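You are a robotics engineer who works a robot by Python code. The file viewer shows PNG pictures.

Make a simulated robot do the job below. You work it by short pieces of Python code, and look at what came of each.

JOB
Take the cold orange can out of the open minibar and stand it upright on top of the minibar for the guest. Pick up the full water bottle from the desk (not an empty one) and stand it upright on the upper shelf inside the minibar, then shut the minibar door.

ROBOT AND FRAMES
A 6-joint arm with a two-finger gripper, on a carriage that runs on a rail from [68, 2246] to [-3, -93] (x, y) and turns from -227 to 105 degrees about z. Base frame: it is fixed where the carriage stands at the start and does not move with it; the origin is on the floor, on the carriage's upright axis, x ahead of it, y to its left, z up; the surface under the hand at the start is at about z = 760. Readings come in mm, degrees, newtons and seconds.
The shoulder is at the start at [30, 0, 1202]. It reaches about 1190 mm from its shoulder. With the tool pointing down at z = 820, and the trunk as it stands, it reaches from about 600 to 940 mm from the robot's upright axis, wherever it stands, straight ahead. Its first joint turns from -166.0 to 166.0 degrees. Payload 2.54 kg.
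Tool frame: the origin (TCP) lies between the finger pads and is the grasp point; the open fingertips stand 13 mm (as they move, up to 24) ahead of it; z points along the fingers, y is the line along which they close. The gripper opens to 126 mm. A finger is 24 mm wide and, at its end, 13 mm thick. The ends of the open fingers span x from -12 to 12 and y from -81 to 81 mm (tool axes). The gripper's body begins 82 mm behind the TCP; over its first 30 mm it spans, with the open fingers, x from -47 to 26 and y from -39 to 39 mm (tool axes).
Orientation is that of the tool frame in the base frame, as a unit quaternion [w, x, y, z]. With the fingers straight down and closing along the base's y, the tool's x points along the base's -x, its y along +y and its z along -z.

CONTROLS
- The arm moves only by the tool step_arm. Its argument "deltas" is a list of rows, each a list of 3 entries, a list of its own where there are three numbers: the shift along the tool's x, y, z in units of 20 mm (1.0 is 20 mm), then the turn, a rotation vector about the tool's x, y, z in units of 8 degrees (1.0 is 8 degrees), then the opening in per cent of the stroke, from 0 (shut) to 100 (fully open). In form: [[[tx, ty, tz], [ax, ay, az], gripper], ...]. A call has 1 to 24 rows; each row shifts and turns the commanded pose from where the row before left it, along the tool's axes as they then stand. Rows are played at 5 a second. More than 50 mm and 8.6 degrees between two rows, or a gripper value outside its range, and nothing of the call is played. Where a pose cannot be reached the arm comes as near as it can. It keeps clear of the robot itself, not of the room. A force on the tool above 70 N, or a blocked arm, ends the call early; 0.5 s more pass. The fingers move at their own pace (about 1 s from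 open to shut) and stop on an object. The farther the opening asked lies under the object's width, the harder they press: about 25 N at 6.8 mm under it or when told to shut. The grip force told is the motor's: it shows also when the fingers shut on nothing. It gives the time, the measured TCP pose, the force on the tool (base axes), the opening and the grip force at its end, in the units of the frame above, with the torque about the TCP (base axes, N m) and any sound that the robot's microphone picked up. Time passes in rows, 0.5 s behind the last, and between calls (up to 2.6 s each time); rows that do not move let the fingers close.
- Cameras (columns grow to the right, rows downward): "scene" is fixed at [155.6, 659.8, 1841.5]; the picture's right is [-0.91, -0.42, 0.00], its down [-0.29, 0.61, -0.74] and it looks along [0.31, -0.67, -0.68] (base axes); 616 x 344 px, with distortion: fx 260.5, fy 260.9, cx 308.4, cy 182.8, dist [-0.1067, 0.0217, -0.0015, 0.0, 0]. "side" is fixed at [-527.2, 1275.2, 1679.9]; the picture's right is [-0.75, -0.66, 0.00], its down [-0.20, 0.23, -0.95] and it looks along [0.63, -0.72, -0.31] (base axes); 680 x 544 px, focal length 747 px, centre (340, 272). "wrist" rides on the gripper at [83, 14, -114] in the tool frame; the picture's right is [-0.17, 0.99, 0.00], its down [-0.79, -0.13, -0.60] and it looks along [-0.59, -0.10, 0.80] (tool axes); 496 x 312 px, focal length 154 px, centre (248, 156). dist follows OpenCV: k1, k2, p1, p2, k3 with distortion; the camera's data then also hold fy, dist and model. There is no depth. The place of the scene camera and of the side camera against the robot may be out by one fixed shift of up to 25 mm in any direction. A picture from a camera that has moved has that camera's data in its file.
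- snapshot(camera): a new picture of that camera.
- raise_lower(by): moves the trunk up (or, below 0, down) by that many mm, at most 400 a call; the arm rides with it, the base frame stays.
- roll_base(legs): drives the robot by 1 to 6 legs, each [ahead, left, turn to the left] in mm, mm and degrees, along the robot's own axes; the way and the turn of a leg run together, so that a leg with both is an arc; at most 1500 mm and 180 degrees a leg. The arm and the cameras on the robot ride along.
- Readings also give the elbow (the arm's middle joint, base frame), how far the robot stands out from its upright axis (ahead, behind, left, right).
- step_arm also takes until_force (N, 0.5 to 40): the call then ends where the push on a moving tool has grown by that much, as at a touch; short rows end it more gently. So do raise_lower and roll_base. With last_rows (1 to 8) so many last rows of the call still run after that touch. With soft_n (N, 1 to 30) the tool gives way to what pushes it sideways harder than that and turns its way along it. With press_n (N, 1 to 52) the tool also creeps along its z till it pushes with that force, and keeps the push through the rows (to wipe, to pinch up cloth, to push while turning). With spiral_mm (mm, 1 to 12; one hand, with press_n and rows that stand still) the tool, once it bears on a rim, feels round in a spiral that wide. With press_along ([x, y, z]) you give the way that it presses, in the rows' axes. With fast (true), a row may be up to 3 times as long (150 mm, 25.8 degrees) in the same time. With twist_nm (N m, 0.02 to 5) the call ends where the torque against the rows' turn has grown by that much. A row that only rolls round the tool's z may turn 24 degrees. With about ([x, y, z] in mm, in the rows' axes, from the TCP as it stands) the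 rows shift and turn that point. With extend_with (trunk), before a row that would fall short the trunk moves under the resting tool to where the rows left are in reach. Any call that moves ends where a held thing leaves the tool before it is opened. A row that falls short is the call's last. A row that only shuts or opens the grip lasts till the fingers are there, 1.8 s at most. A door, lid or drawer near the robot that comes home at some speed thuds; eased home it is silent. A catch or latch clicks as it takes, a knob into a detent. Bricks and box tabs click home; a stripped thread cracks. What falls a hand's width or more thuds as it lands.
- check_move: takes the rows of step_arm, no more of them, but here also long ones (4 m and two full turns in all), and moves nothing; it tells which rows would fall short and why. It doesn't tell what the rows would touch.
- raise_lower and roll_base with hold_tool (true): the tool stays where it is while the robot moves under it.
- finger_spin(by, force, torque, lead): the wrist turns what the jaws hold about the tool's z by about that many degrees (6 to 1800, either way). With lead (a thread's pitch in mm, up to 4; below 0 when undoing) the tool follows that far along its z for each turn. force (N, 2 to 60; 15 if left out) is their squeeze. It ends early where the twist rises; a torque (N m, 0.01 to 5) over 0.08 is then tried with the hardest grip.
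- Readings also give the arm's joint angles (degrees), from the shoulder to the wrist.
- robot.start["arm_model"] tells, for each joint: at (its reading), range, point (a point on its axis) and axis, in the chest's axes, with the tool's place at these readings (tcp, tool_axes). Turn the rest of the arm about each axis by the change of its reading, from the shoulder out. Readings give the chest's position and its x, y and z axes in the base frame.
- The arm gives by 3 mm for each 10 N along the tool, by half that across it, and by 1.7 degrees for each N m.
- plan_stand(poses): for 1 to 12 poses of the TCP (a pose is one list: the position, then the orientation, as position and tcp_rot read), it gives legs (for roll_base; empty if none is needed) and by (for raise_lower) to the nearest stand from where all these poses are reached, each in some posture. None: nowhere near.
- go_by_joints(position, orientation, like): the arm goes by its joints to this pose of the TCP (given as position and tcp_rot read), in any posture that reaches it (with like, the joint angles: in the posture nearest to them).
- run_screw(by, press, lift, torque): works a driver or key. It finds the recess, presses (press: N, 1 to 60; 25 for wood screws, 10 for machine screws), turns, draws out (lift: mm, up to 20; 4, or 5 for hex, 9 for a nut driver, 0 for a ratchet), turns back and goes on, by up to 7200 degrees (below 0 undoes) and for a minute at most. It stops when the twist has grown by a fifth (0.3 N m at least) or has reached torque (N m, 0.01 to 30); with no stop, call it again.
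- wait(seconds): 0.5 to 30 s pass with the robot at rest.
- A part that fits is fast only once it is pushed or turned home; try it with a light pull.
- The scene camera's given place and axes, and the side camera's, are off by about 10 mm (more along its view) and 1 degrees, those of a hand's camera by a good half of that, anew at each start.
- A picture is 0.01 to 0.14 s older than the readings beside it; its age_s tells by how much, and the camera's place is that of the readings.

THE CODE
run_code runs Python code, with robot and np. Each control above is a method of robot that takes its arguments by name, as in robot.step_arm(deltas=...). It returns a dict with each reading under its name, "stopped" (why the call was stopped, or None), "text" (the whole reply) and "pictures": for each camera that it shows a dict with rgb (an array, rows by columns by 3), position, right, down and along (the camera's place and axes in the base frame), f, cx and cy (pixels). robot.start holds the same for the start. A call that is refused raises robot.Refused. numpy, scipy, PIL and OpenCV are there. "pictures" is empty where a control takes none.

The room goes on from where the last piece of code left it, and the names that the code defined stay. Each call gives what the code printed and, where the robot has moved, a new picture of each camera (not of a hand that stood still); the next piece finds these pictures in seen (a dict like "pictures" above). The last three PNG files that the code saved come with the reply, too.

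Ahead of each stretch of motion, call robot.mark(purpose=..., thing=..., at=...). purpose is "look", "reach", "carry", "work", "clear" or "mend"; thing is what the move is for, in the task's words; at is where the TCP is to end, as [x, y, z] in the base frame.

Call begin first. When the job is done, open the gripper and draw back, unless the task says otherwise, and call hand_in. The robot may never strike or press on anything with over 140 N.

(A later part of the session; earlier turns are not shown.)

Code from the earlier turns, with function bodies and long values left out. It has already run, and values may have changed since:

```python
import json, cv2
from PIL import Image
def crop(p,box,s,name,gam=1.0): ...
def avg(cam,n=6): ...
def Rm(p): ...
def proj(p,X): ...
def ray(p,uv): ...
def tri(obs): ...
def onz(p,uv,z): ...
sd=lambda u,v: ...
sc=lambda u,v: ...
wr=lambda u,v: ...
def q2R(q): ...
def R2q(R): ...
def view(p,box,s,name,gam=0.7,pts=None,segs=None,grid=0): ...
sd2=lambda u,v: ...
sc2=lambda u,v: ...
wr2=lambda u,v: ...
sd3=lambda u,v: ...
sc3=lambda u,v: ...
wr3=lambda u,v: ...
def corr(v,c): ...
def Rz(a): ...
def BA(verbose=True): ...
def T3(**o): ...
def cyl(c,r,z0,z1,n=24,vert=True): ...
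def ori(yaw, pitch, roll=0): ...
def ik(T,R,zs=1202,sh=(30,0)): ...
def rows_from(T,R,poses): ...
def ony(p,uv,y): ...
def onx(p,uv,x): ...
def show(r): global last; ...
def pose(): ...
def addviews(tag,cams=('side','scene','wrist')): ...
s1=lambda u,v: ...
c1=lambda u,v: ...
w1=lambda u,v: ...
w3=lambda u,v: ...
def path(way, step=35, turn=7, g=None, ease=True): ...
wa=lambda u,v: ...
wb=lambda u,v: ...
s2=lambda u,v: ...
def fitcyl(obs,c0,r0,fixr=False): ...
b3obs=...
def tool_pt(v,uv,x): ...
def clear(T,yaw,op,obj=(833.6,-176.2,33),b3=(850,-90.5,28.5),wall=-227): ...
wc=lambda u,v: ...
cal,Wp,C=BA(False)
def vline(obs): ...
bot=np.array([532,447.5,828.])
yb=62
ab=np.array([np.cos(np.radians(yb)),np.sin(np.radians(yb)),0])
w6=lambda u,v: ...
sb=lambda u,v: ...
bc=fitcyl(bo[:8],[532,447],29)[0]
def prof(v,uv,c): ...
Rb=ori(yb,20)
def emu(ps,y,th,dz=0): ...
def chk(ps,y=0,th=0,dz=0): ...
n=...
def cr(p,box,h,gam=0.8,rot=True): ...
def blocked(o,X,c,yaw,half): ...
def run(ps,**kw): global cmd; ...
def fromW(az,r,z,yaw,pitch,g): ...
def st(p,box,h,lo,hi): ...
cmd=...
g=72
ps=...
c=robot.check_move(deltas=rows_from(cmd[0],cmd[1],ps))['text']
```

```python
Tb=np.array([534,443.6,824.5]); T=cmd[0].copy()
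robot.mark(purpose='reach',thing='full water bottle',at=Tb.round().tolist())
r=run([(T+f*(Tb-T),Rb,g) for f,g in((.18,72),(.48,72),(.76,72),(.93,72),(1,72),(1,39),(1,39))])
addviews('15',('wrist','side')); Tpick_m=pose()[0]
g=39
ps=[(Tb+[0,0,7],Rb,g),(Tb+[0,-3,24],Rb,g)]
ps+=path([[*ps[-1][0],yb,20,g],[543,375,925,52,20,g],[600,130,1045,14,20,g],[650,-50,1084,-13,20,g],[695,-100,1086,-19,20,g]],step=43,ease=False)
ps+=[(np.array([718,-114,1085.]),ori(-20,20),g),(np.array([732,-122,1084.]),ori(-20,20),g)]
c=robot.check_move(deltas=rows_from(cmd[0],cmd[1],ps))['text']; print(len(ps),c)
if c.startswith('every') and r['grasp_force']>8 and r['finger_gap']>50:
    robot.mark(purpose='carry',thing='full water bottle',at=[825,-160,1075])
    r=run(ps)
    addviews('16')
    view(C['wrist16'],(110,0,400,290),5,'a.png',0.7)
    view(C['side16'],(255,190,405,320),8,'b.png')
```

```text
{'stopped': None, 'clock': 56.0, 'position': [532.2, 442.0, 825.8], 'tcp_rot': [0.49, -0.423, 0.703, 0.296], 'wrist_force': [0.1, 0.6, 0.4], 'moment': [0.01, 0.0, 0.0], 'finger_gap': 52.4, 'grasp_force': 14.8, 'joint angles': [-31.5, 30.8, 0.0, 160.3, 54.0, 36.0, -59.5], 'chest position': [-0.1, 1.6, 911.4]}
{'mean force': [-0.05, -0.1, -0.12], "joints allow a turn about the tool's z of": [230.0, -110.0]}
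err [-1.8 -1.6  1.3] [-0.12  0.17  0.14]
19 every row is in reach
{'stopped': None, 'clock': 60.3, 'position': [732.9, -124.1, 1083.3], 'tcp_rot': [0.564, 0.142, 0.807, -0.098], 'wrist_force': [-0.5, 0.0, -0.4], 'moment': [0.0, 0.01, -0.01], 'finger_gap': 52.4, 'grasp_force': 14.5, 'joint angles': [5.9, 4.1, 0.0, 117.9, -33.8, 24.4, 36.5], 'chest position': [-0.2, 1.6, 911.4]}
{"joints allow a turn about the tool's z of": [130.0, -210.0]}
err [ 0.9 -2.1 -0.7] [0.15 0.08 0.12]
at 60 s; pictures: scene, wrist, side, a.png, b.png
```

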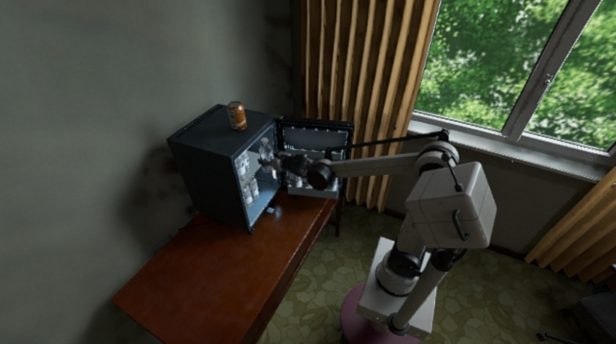

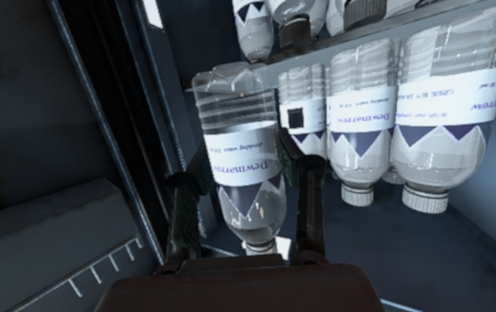

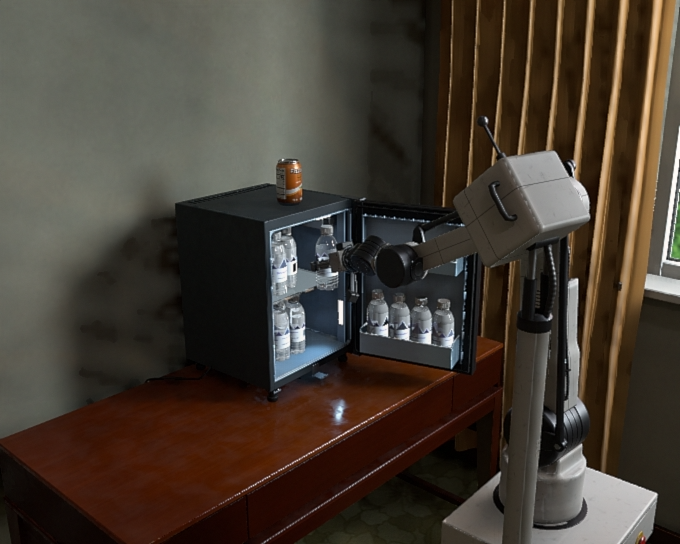

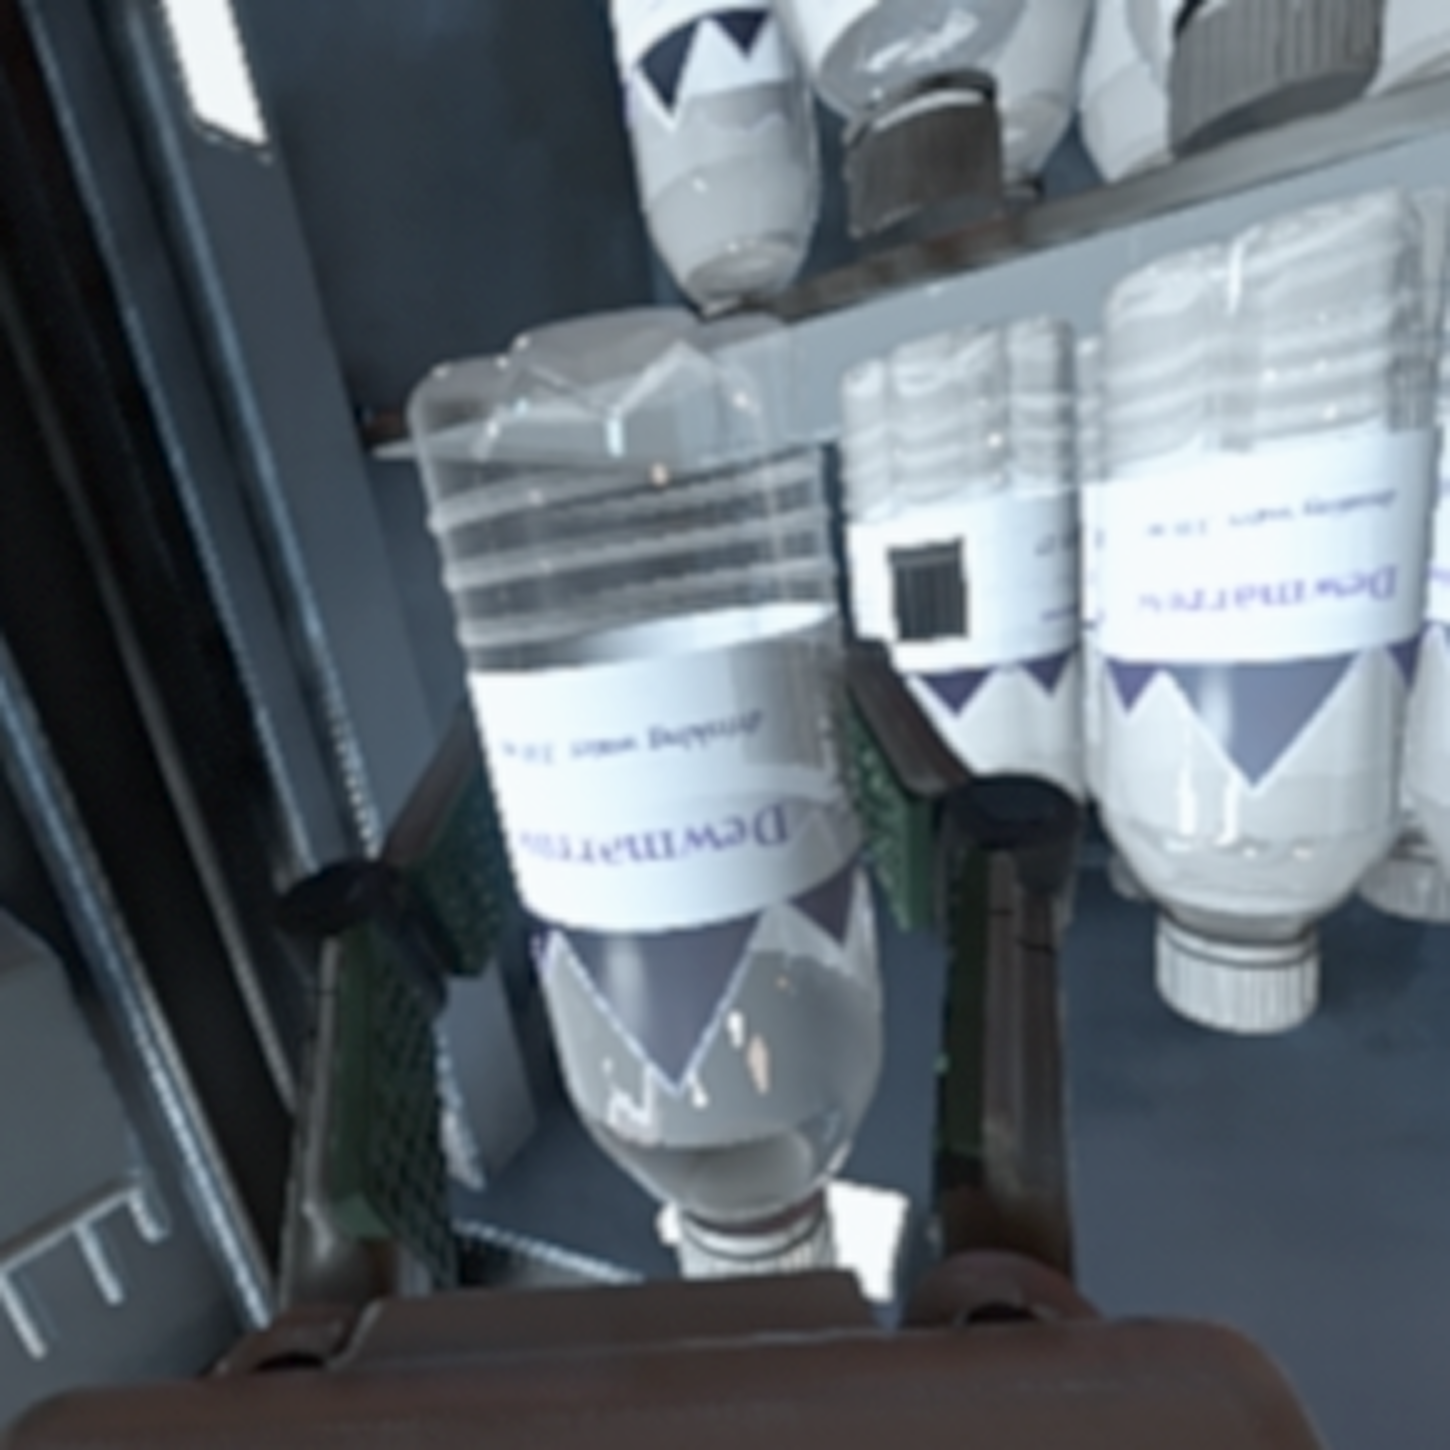

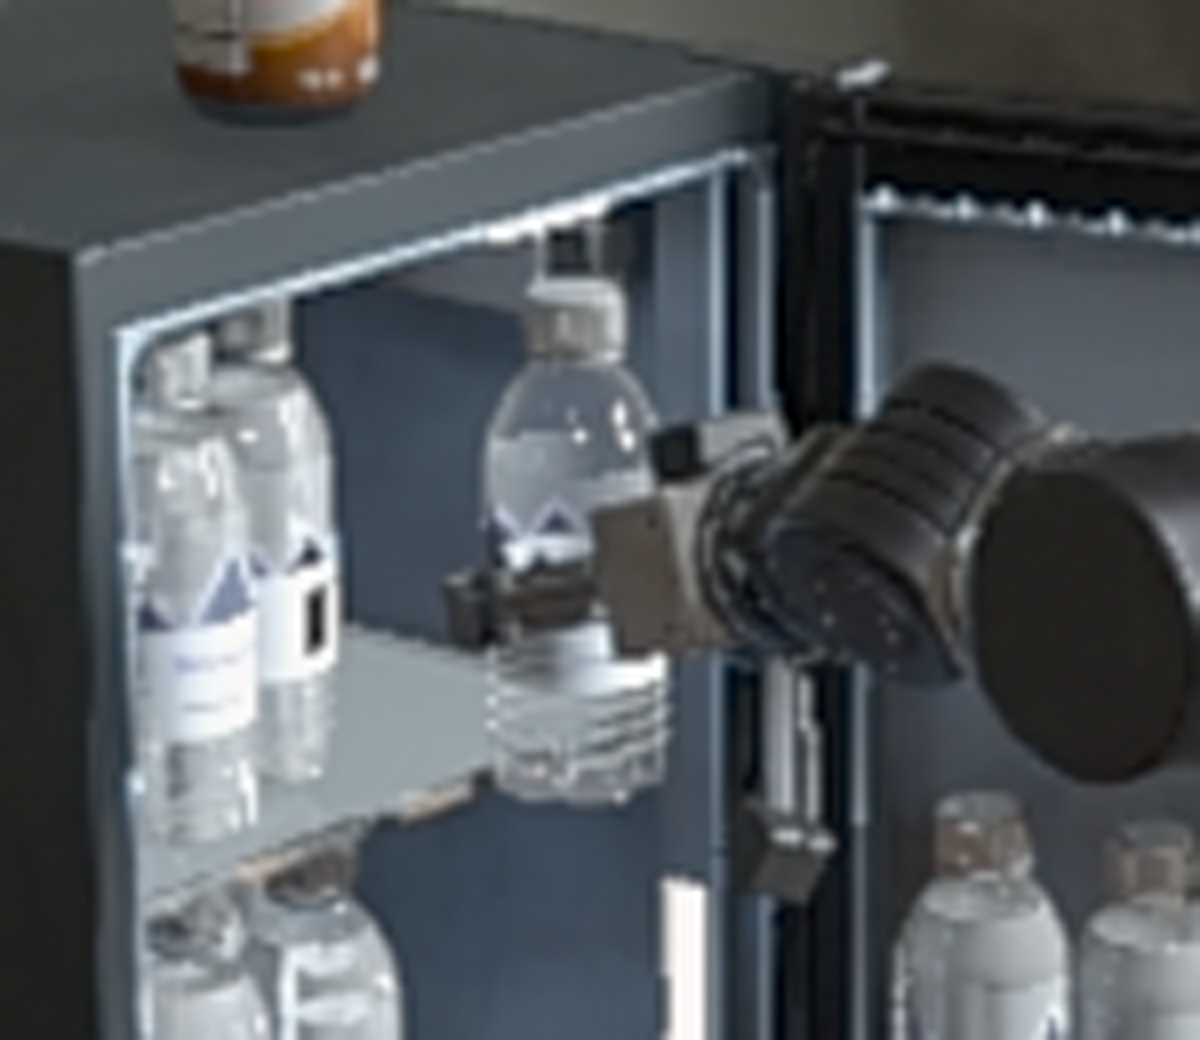

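```python
Image.fromarray(np.vstack([np.hstack([cr(C['wrist2'],(0,0,90,90),600,0.7),cr(C['wrist3'],(220,0,310,90),600,1.0)]),np.hstack([cr(C['wrist16'],(225,0,315,90),600,1.0),cr(C['wrist16'],(315,130,405,220),600,1.3)])])).save('a.png')
Image.fromarray(np.vstack([np.hstack([cr(C['wrist12'],(220,75,292,135),550,1.0),cr(C['wrist11'],(312,80,384,140),550,1.0)]),np.hstack([cr(C['side1'],(385,285,457,345),550,1.0,False),cr(C['wrist13'],(265,5,355,80),550,1.2)])])).save('b.png')
print(robot.wait(seconds=2.0)['mean force'])
```

```text
[-0.17, -0.01, -0.19]
at 62 s; pictures: scene, wrist, side, a.png, b.png
```

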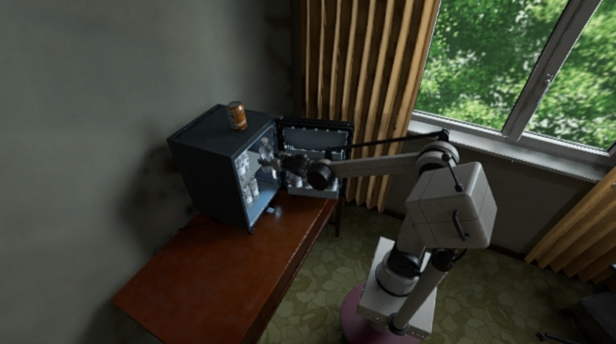

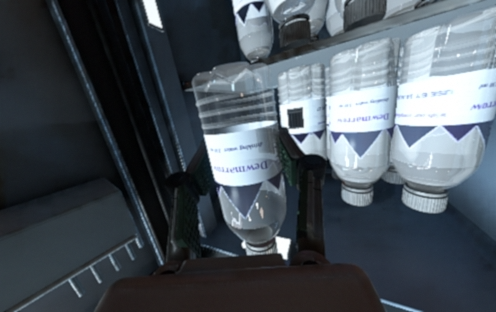

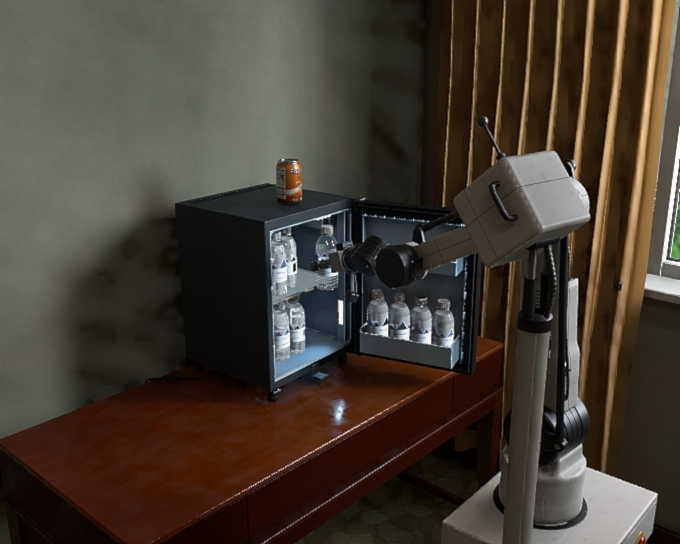

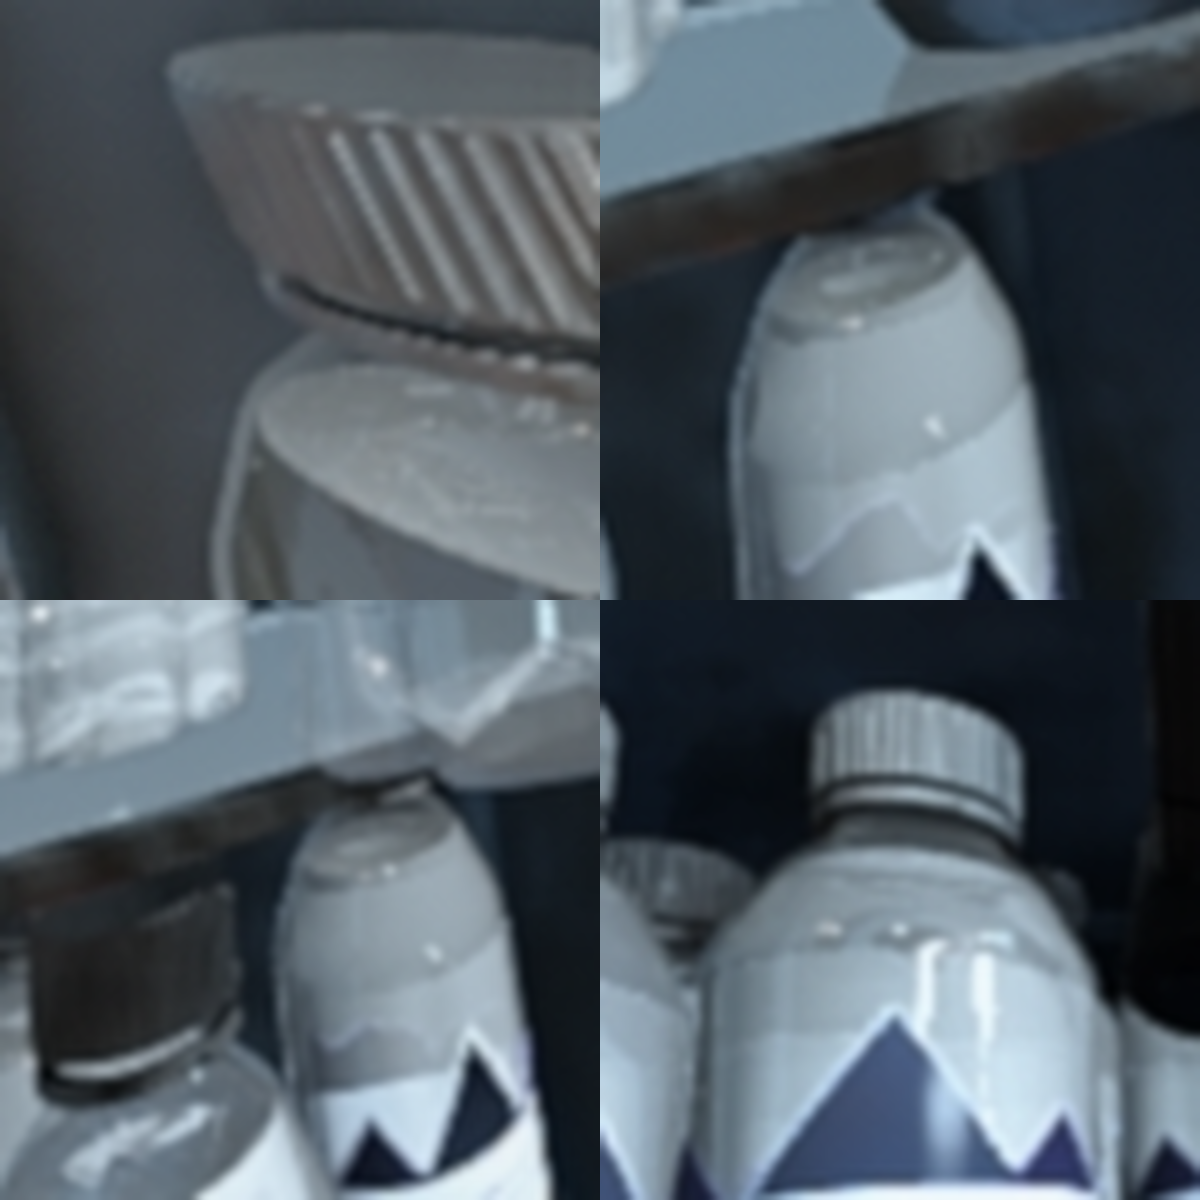

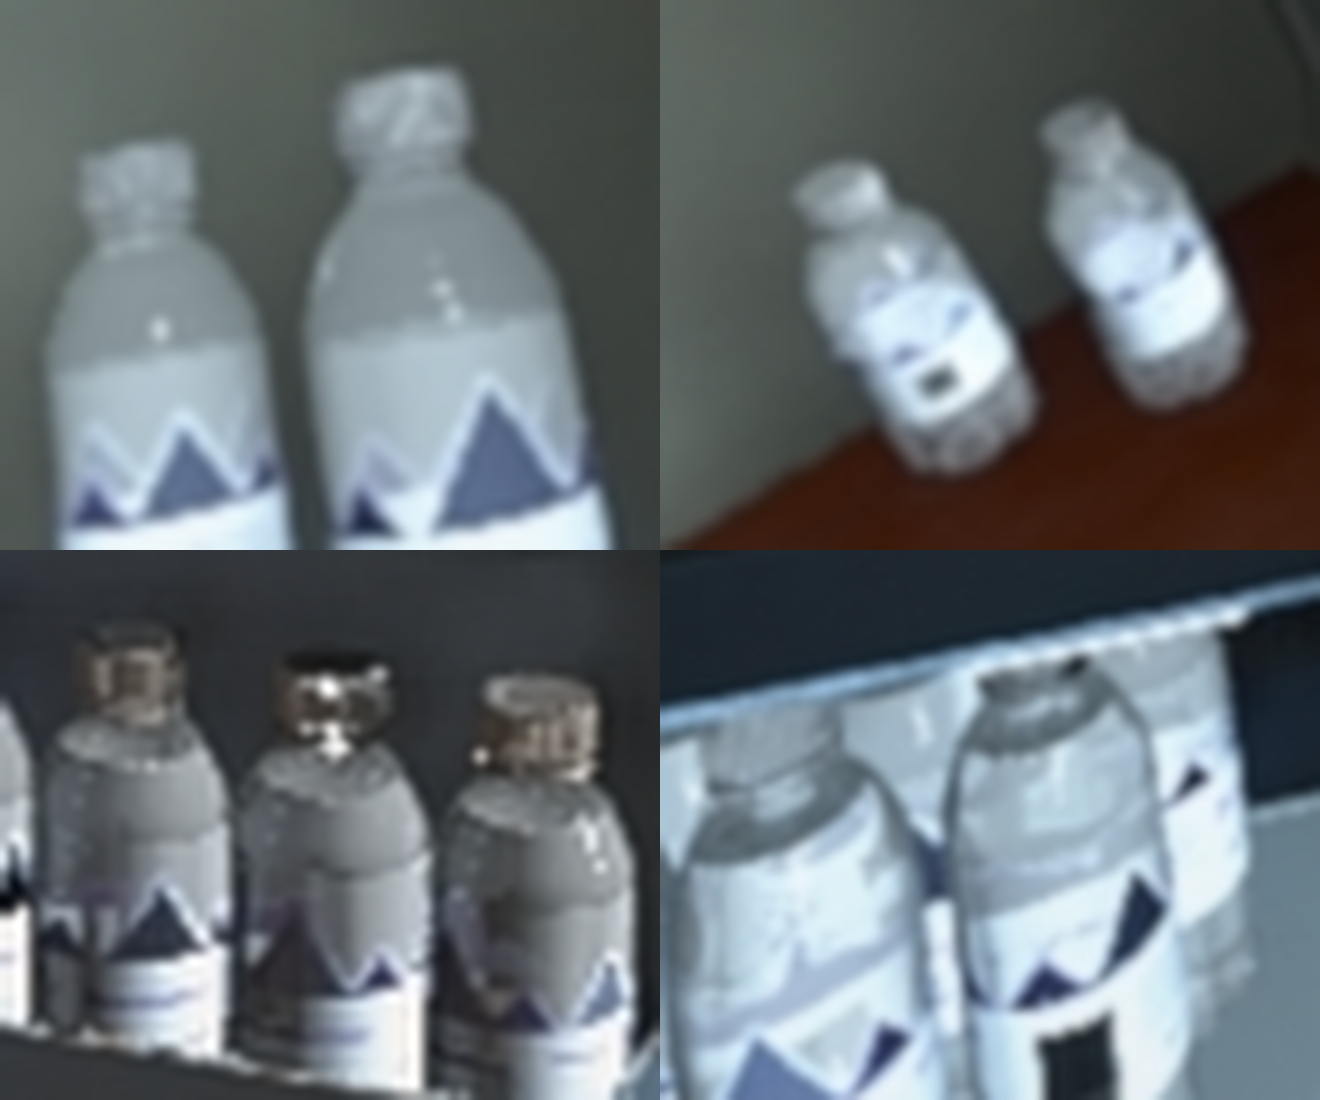

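```python
from scipy.ndimage import map_coordinates
def rect(v,c,z0,h0=-5,h1=185,w=42,s=4):
    p=C[v]; d=np.array(c)-p['position'][:2]; d=d/np.linalg.norm(d); n=np.array([d[1],-d[0]])
    hh,ww=np.meshgrid(np.arange(h1,h0,-1/s),np.arange(-w,w,1/s),indexing='ij')
    X=np.stack([c[0]+ww*n[0],c[1]+ww*n[1],z0+hh],-1); U=proj(p,X.reshape(-1,3))-0.5
    return np.stack([map_coordinates(p['rgb'][...,k].astype(float),[U[:,1],U[:,0]],order=3,mode='nearest').reshape(hh.shape) for k in range(3)],-1).clip(0,255)
its={'A':('wrist12',(951,-523),757),'B':('wrist12',(1007,-435.5),757),'front':('wrist6',(532.6,447.2),757),'front side':('side',(532.6,447.2),757),'door4':('side',(463,-278),829),'b1':('wrist2',(838.9,36.8),1008)}
ims={k:rect(*v) for k,v in its.items()}
Image.fromarray(np.hstack(list(ims.values())).astype(np.uint8)).save('a.png')
for k,a in ims.items(): print('%10s'%k,[int(a[int((185-h)*4),168-32:168+32,1].mean()) for h in range(124,178,3)])
Image.fromarray(np.hstack([cr(C['wrist2'],(222,0,282,78),780,1.3),cr(C['wrist12'],(222,72,292,122),780,1.3)])).save('b.png')
```

```text
A [154, 158, 148, 147, 145, 145, 143, 140, 145, 148, 143, 147, 159, 166, 168, 170, 174, 158]
         B [159, 165, 153, 149, 150, 150, 148, 146, 156, 158, 148, 152, 153, 158, 163, 165, 165, 145]
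     front [152, 146, 139, 112, 86, 61, 57, 62, 72, 77, 94, 147, 100, 115, 182, 128, 184, 180]
front side [65, 65, 66, 48, 44, 55, 111, 75, 127, 113, 120, 115, 119, 152, 151, 151, 151, 157]
     door4 [103, 107, 128, 123, 118, 108, 98, 82, 77, 94, 112, 103, 106, 91, 106, 102, 106, 102]
        b1 [202, 200, 183, 174, 166, 165, 169, 184, 179, 97, 93, 69, 174, 171, 170, 202, 200, 200]
at 62 s; pictures: b.png
```

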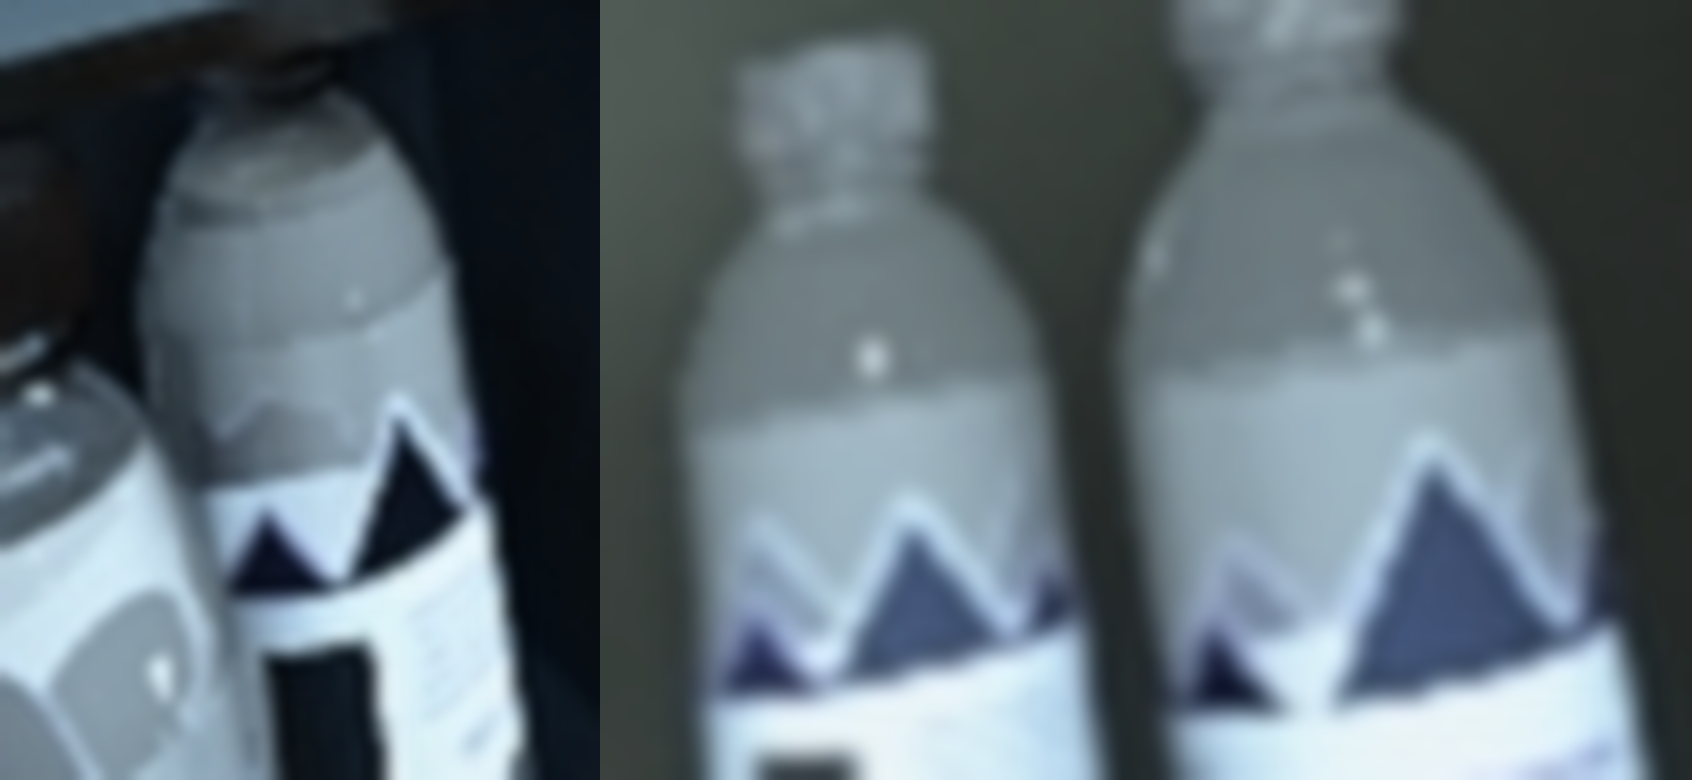

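```python
w16=lambda u,v:(110+u/5,v/5)
print('reproj',(proj(C['wrist16'],Wp['bar3'])[0]-w16(929,590)).round(1),(proj(C['wrist16'],Wp['shR'])[0]-w16(368,452)).round(1))
s16=lambda u,v:(255+u/8,190+v/8)
hb=[('wrist16',w16(470,680)),('wrist16',w16(520,900)),('wrist16',w16(838,610)),('wrist16',w16(868,850))]
print('held',fitcyl(hb,[737,-126],30.2,True),fitcyl(hb+[('side16',s16(486,680)),('side16',s16(668,690))],[737,-126],30.2),pose()[0])
w4=lambda u,v:(90+u/5,v/5)
b3o=b3obs[:6]+[('wrist3',wc(1128,690)),('wrist4',w4(1158,620)),('wrist16',w16(845,525)),('wrist16',w16(1078,500)),('wrist16',w16(1083,650))]
print('b3',fitcyl(b3o,[852,-89],30),fitcyl(b3o,[852,-89],30,True))
print('b3 (16 only + side)',fitcyl(b3o[4:6]+b3o[-3:],[852,-89],30,True))
print('knuckles',tool_pt('wrist16',w16(1080,812),12.2),tool_pt('wrist16',w16(275,915),12.2),'tip+ outer',tool_pt('wrist16',w16(886,645),11.4))
hc=fitcyl(hb,[737,-126],30.2,True)[0]
print('base',prof('wrist16',w16(440,365),hc),prof('wrist16',w16(780,322),hc),'cap top side',prof('side16',s16(576,288),hc))
w13=lambda u,v:(170+u/10,40+v/10)
print('thermo from 13',onz(C['wrist13'],w13(858,208),1154).round(1),'hinge pin',onz(C['wrist13'],w13(515,590),1246).round(1),'door outer',[onz(C['wrist13'],w13(*uv),1239).round() for uv in((0,378),(385,562))],'front top edge',[onz(C['wrist13'],w13(*uv),1242).round() for uv in((700,590),(1200,497))])
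```

```text
reproj [ 0.7 -0.3] [ 2.  -0.2]
held (array([ 734.6, -124.6,   30.2]), array([-0.3,  0.3, -0.3,  0.3,  0. ])) (array([ 737.9, -126.2,   30.9]), array([-0. ,  0.6, -0.3,  0.4, -0.1, -0.6,  0. ])) [ 732.9 -124.1 1083.3]
b3 (array([851.4, -87.9,  29.1]), array([ 1.2,  1.3, -1. , -1.5, -0.5, -0.6,  2. , -3. , -0.5,  1.1,  1.5, -0. ])) (array([853.3, -88. ,  30. ]), array([ 0.6,  0.7, -1.8, -2.4, -0.1, -0.3,  1.2, -4.1, -1.1,  0.4,  0.8,  0. ]))
b3 (16 only + side) (array([852.9, -87.2,  30. ]), array([ 0.2,  0. , -0.5, -0.4,  0. ,  0. ]))
knuckles [ 12.2  51.1 -34.9] [ 12.2 -50.6 -35. ] tip+ outer [11.4 38.4 13.9]
base (1016.5, 23.6) (1018.5, 26.1) cap top side (1188.8, 0.3)
thermo from 13 [ 814.6 -185.  1154. ] hinge pin [ 726.8 -242.2 1246. ] door outer [array([ 664., -278., 1239.]), array([ 727., -260., 1239.])] front top edge [array([ 751., -219., 1242.]), array([ 750., -144., 1242.])]
at 62 s; pictures: none, as the robot has not moved
```

```python
T=cmd[0].copy(); Rp=ori(-20,20); g=39
robot.mark(purpose='carry',thing='full water bottle',at=[826,-159,1075])
D=np.array([93.5,-35,0])
r=run([(T+f*D+[0,0,dz],Rp,g) for f,dz in((.12,0),(.34,-.5),(.56,-1.5),(.72,-2.5),(.84,-3.5),(.93,-4.2),(1,-4.6))])
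if not r['stopped'] and np.linalg.norm(r['wrist_force'])<3:
    T=cmd[0].copy()
    r=run([(T-[0,0,d],Rp,g) for d in(1.2,2.2,3.2,4.2,5.2,6.2,7.2)],until_force=2.5)
addviews('17')
view(C['wrist17'],(110,0,400,290),5,'a.png',0.7)
view(C['side17'],(255,190,405,320),8,'b.png')
```

```text
{'stopped': None, 'clock': 64.1, 'position': [826.1, -158.7, 1079.2], 'tcp_rot': [0.564, 0.143, 0.807, -0.099], 'wrist_force': [1.4, 1.1, 0.6], 'moment': [-0.04, 0.02, -0.01], 'finger_gap': 52.4, 'grasp_force': 14.4, 'joint angles': [8.3, 16.0, 0.0, 115.9, -29.1, 23.2, 31.3], 'chest position': [-0.1, 1.6, 911.4]}
{"joints allow a turn about the tool's z of": [140.0, -200.0]}
err [ 0.6 -1.7 -0.2] [ 0.12  0.08 -0.04]
{'stopped': None, 'clock': 65.8, 'position': [825.3, -158.3, 1072.5], 'tcp_rot': [0.564, 0.143, 0.807, -0.099], 'wrist_force': [0.4, 0.2, -1.0], 'moment': [0.0, -0.01, -0.02], 'finger_gap': 52.4, 'grasp_force': 14.6, 'joint angles': [8.2, 16.3, 0.0, 117.0, -29.2, 23.2, 31.4], 'chest position': [-0.1, 1.6, 911.4]}
{"joints allow a turn about the tool's z of": [140.0, -200.0]}
err [-0.2 -1.3  0.3] [ 0.12  0.08 -0.04]
at 66 s; pictures: scene, wrist, side, a.png, b.png
```

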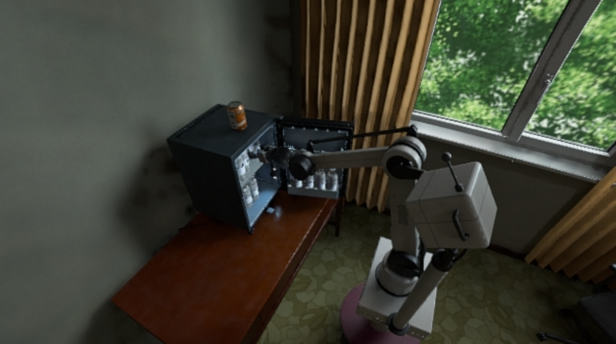

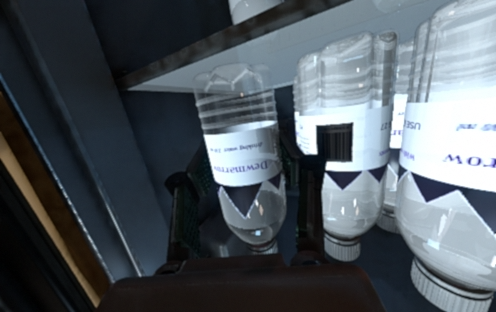

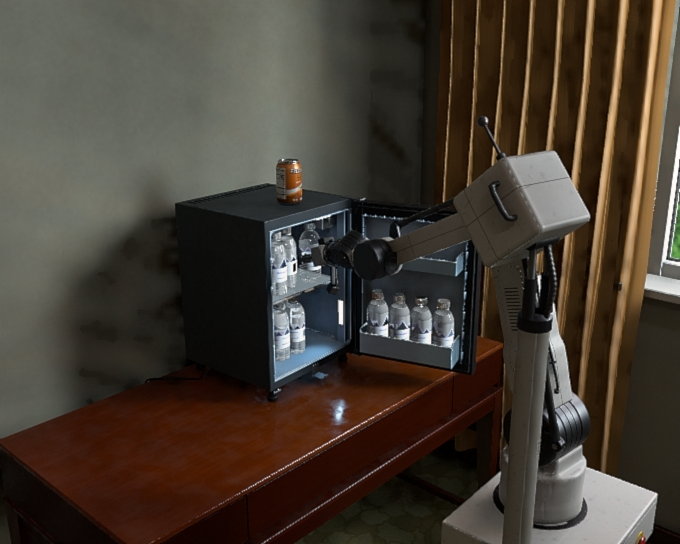

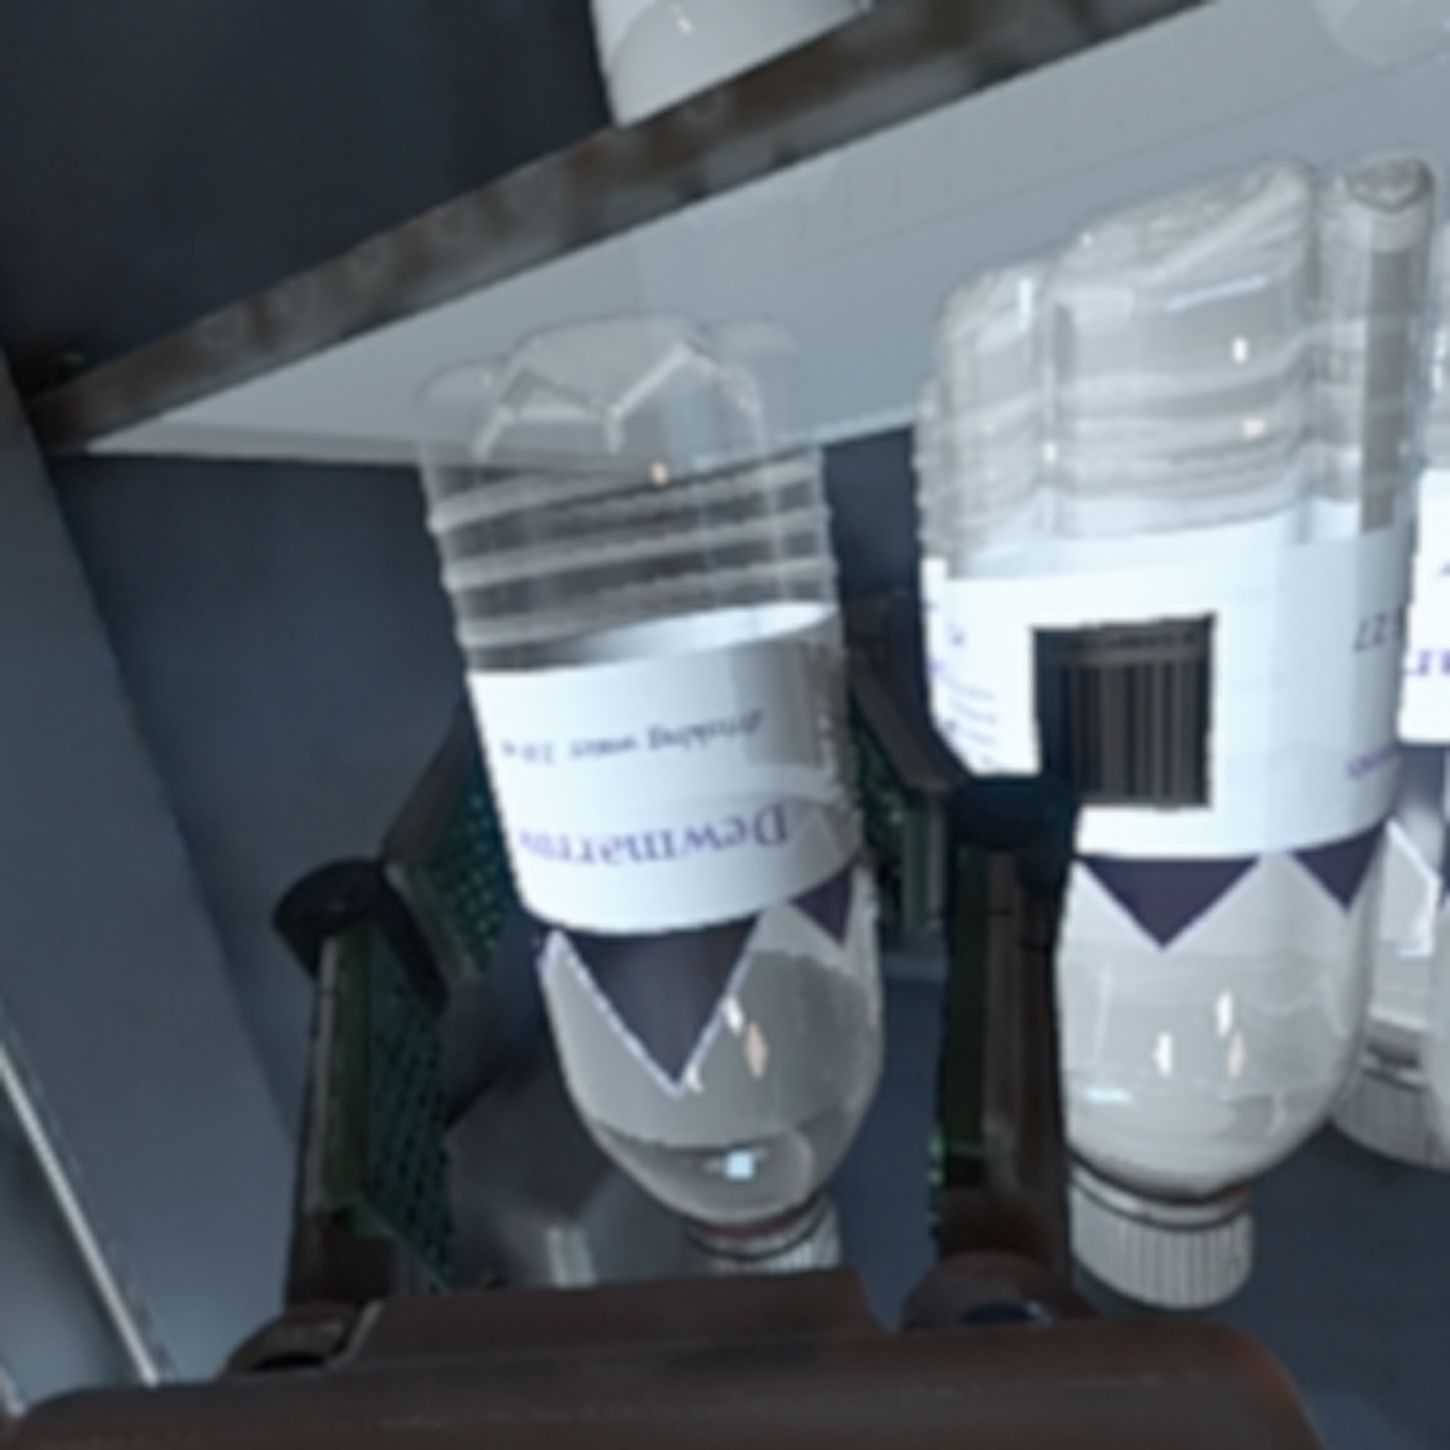

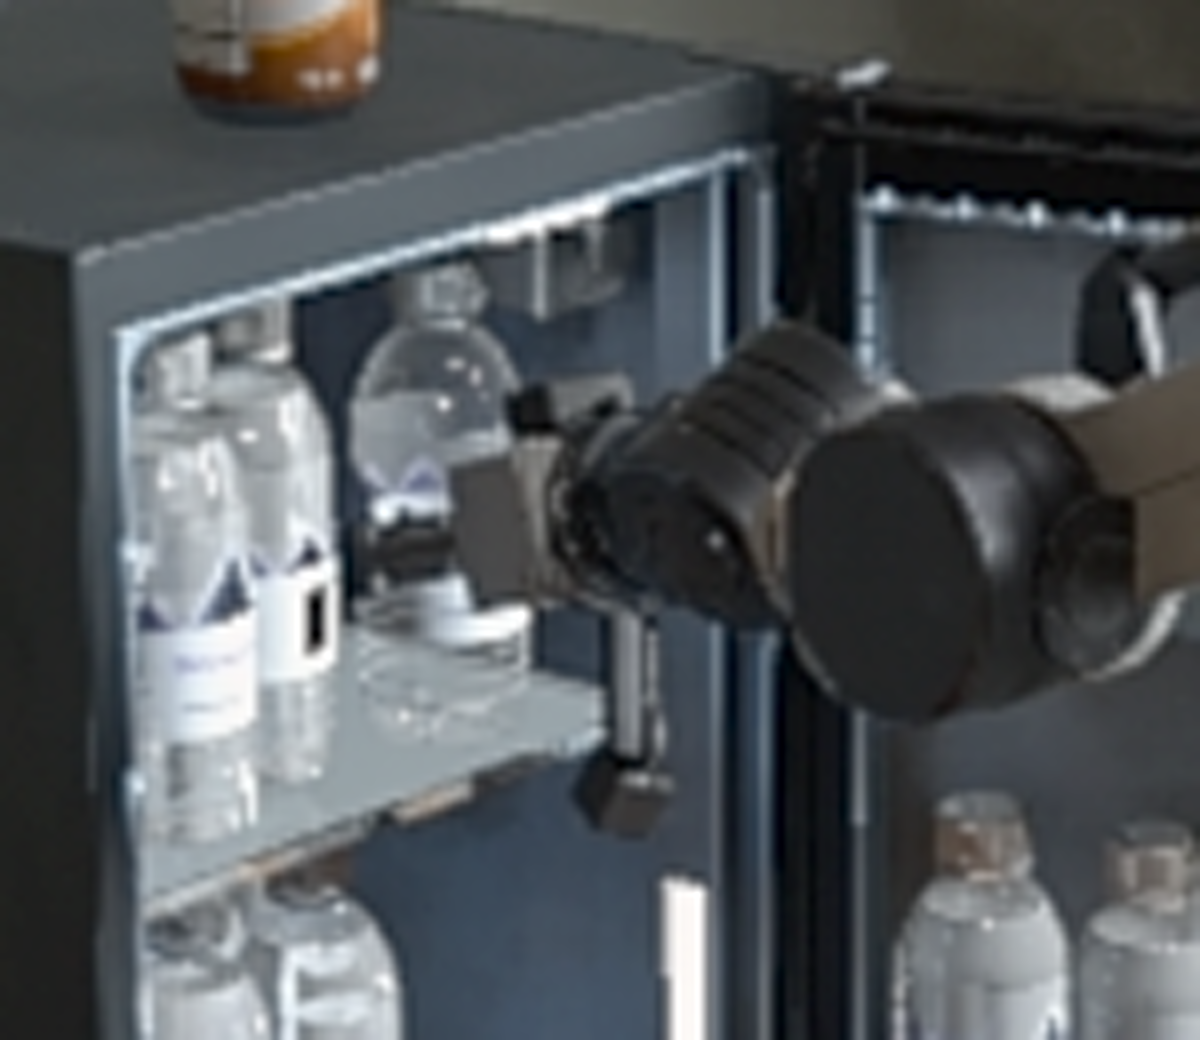

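```python
T=cmd[0].copy()
robot.mark(purpose='carry',thing='full water bottle',at=[826,-159,1071])
r=run([(T-[0,0,d],Rp,39) for d in(0.8,1.6,2.4,3.2,4.0)],until_force=2.0)
print(robot.wait(seconds=0.5)['mean force'])
addviews('18',('wrist',))
Image.fromarray(np.hstack([cr(C['wrist17'],(185,50,295,262),900,0.7),cr(C['wrist18'],(185,50,295,262),900,0.7)])).save('a.png')
```

```text
{'stopped': "stopped in row 3: the force on the tool changed by as much as was asked; the commanded pose now lies on the row's line, as far along as the tool got", 'clock': 67.0, 'position': [824.8, -158.9, 1071.2], 'tcp_rot': [0.564, 0.142, 0.807, -0.098], 'wrist_force': [0.5, 0.5, -0.6], 'moment': [0.06, 0.01, -0.01], 'finger_gap': 52.4, 'grasp_force': 14.8, 'joint angles': [8.4, 16.3, 0.0, 117.1, -28.9, 23.2, 31.1], 'chest position': [-0.1, 1.6, 911.4]}
{"joints allow a turn about the tool's z of": [140.0, -200.0], 'stopped in row 3': "the force on the tool changed by as much as was asked; the commanded pose now lies on the row's line, as far along as the tool got"}
err [-0.7 -1.9  3. ] [0.15 0.08 0.12]
[0.33, -0.2, -0.02]
at 67 s; pictures: scene, wrist, side, a.png
```

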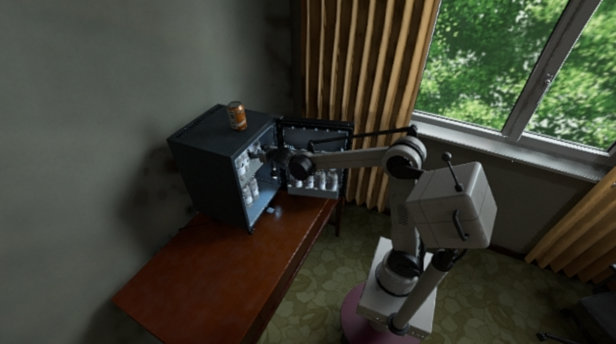

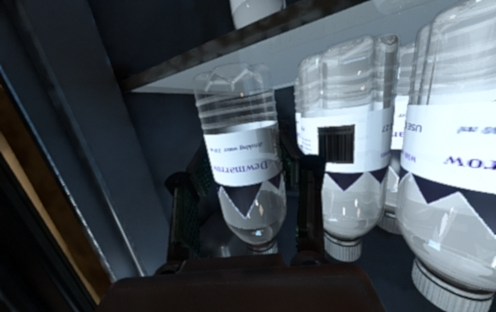

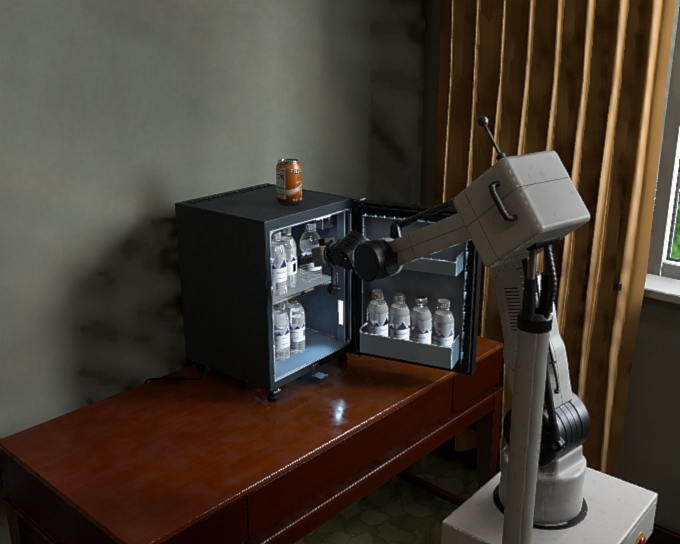

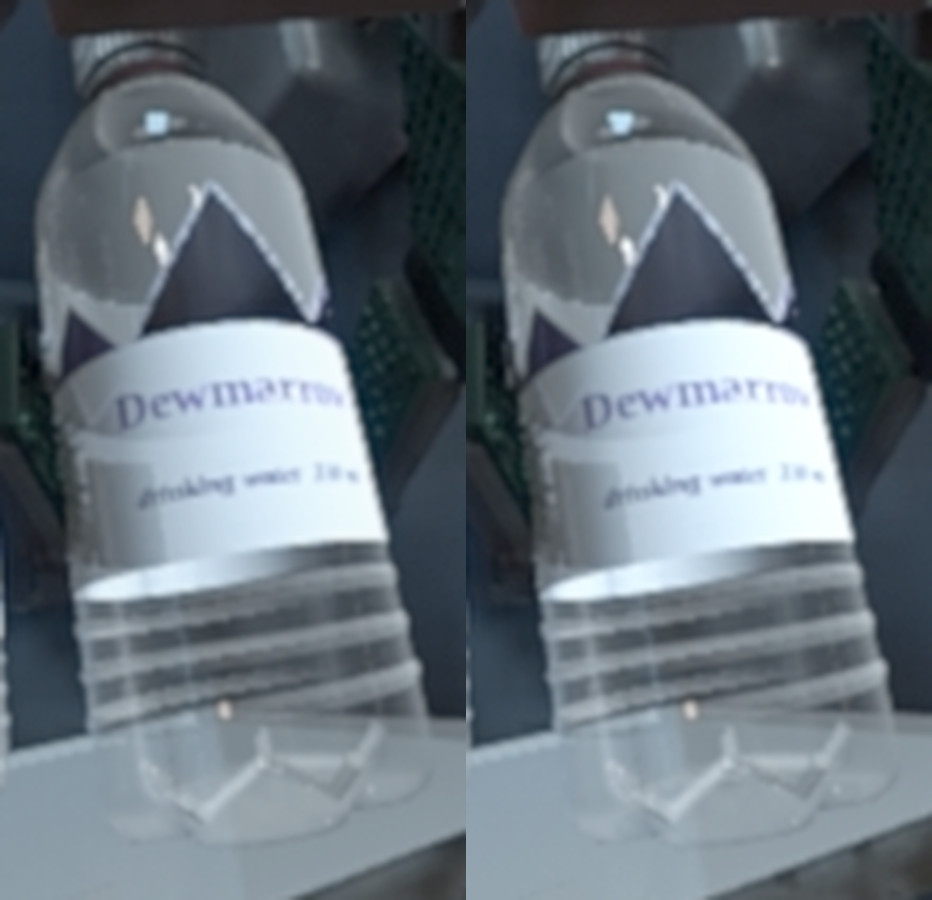

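```python
cmd[1]=Rp; T=cmd[0]-[0,0,0.4]; g=54.5
robot.mark(purpose='clear',thing='full water bottle',at=[715,-112,1085])
ps=[(T,Rp,45),(T-0.7*n,Rp,50),(T-1.5*n,Rp,g),(T-1.5*n,Rp,g)] if False else None
a=np.array([np.cos(np.radians(-20)),np.sin(np.radians(-20)),0]); n=np.array([-a[1],a[0],0])
ps=[(T,Rp,39),(T,Rp,48),(T-1.5*n,Rp,g),(T-1.5*n,Rp,g),(T-1.5*n,Rp,g)]
ps+=[(T-d*a+l*n+[0,0,h],Rp,g) for d,l,h in((6,-1.5,0),(20,-1,1),(42,-0.5,3),(70,2,6),(98,6,10),(118,8,14))]
r=run(ps)
addviews('19')
view(C['wrist19'],(110,0,400,290),5,'a.png',0.7,segs=cyl([828,-160],30,1012,1090))
view(C['side19'],(255,190,405,320),8,'b.png')
view(C['scene19'],(222,90,372,210),9,'c.png',0.55,segs=[(np.array([401,-347,1238.]),np.array([716,-260,1238.])),(np.array([401,-347,1238.]),np.array([401,-347,796.]))],pts=[Wp['doorT'],Wp['Lf'],Wp['Lh']])
```

```text
{'stopped': None, 'clock': 70.2, 'position': [717.5, -112.8, 1084.9], 'tcp_rot': [0.564, 0.142, 0.807, -0.098], 'wrist_force': [-0.4, 0.3, 0.2], 'moment': [0.02, 0.02, -0.03], 'finger_gap': 67.6, 'grasp_force': 0.1, 'joint angles': [4.8, 2.2, 0.0, 117.7, -35.8, 25.0, 38.6], 'chest position': [-0.2, 1.6, 911.4]}
{"joints allow a turn about the tool's z of": [130.0, -210.0]}
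err [ 0.8 -1.8  0.1] [0.15 0.08 0.12]
at 70 s; pictures: scene, wrist, side, a.png, b.png, c.png
```

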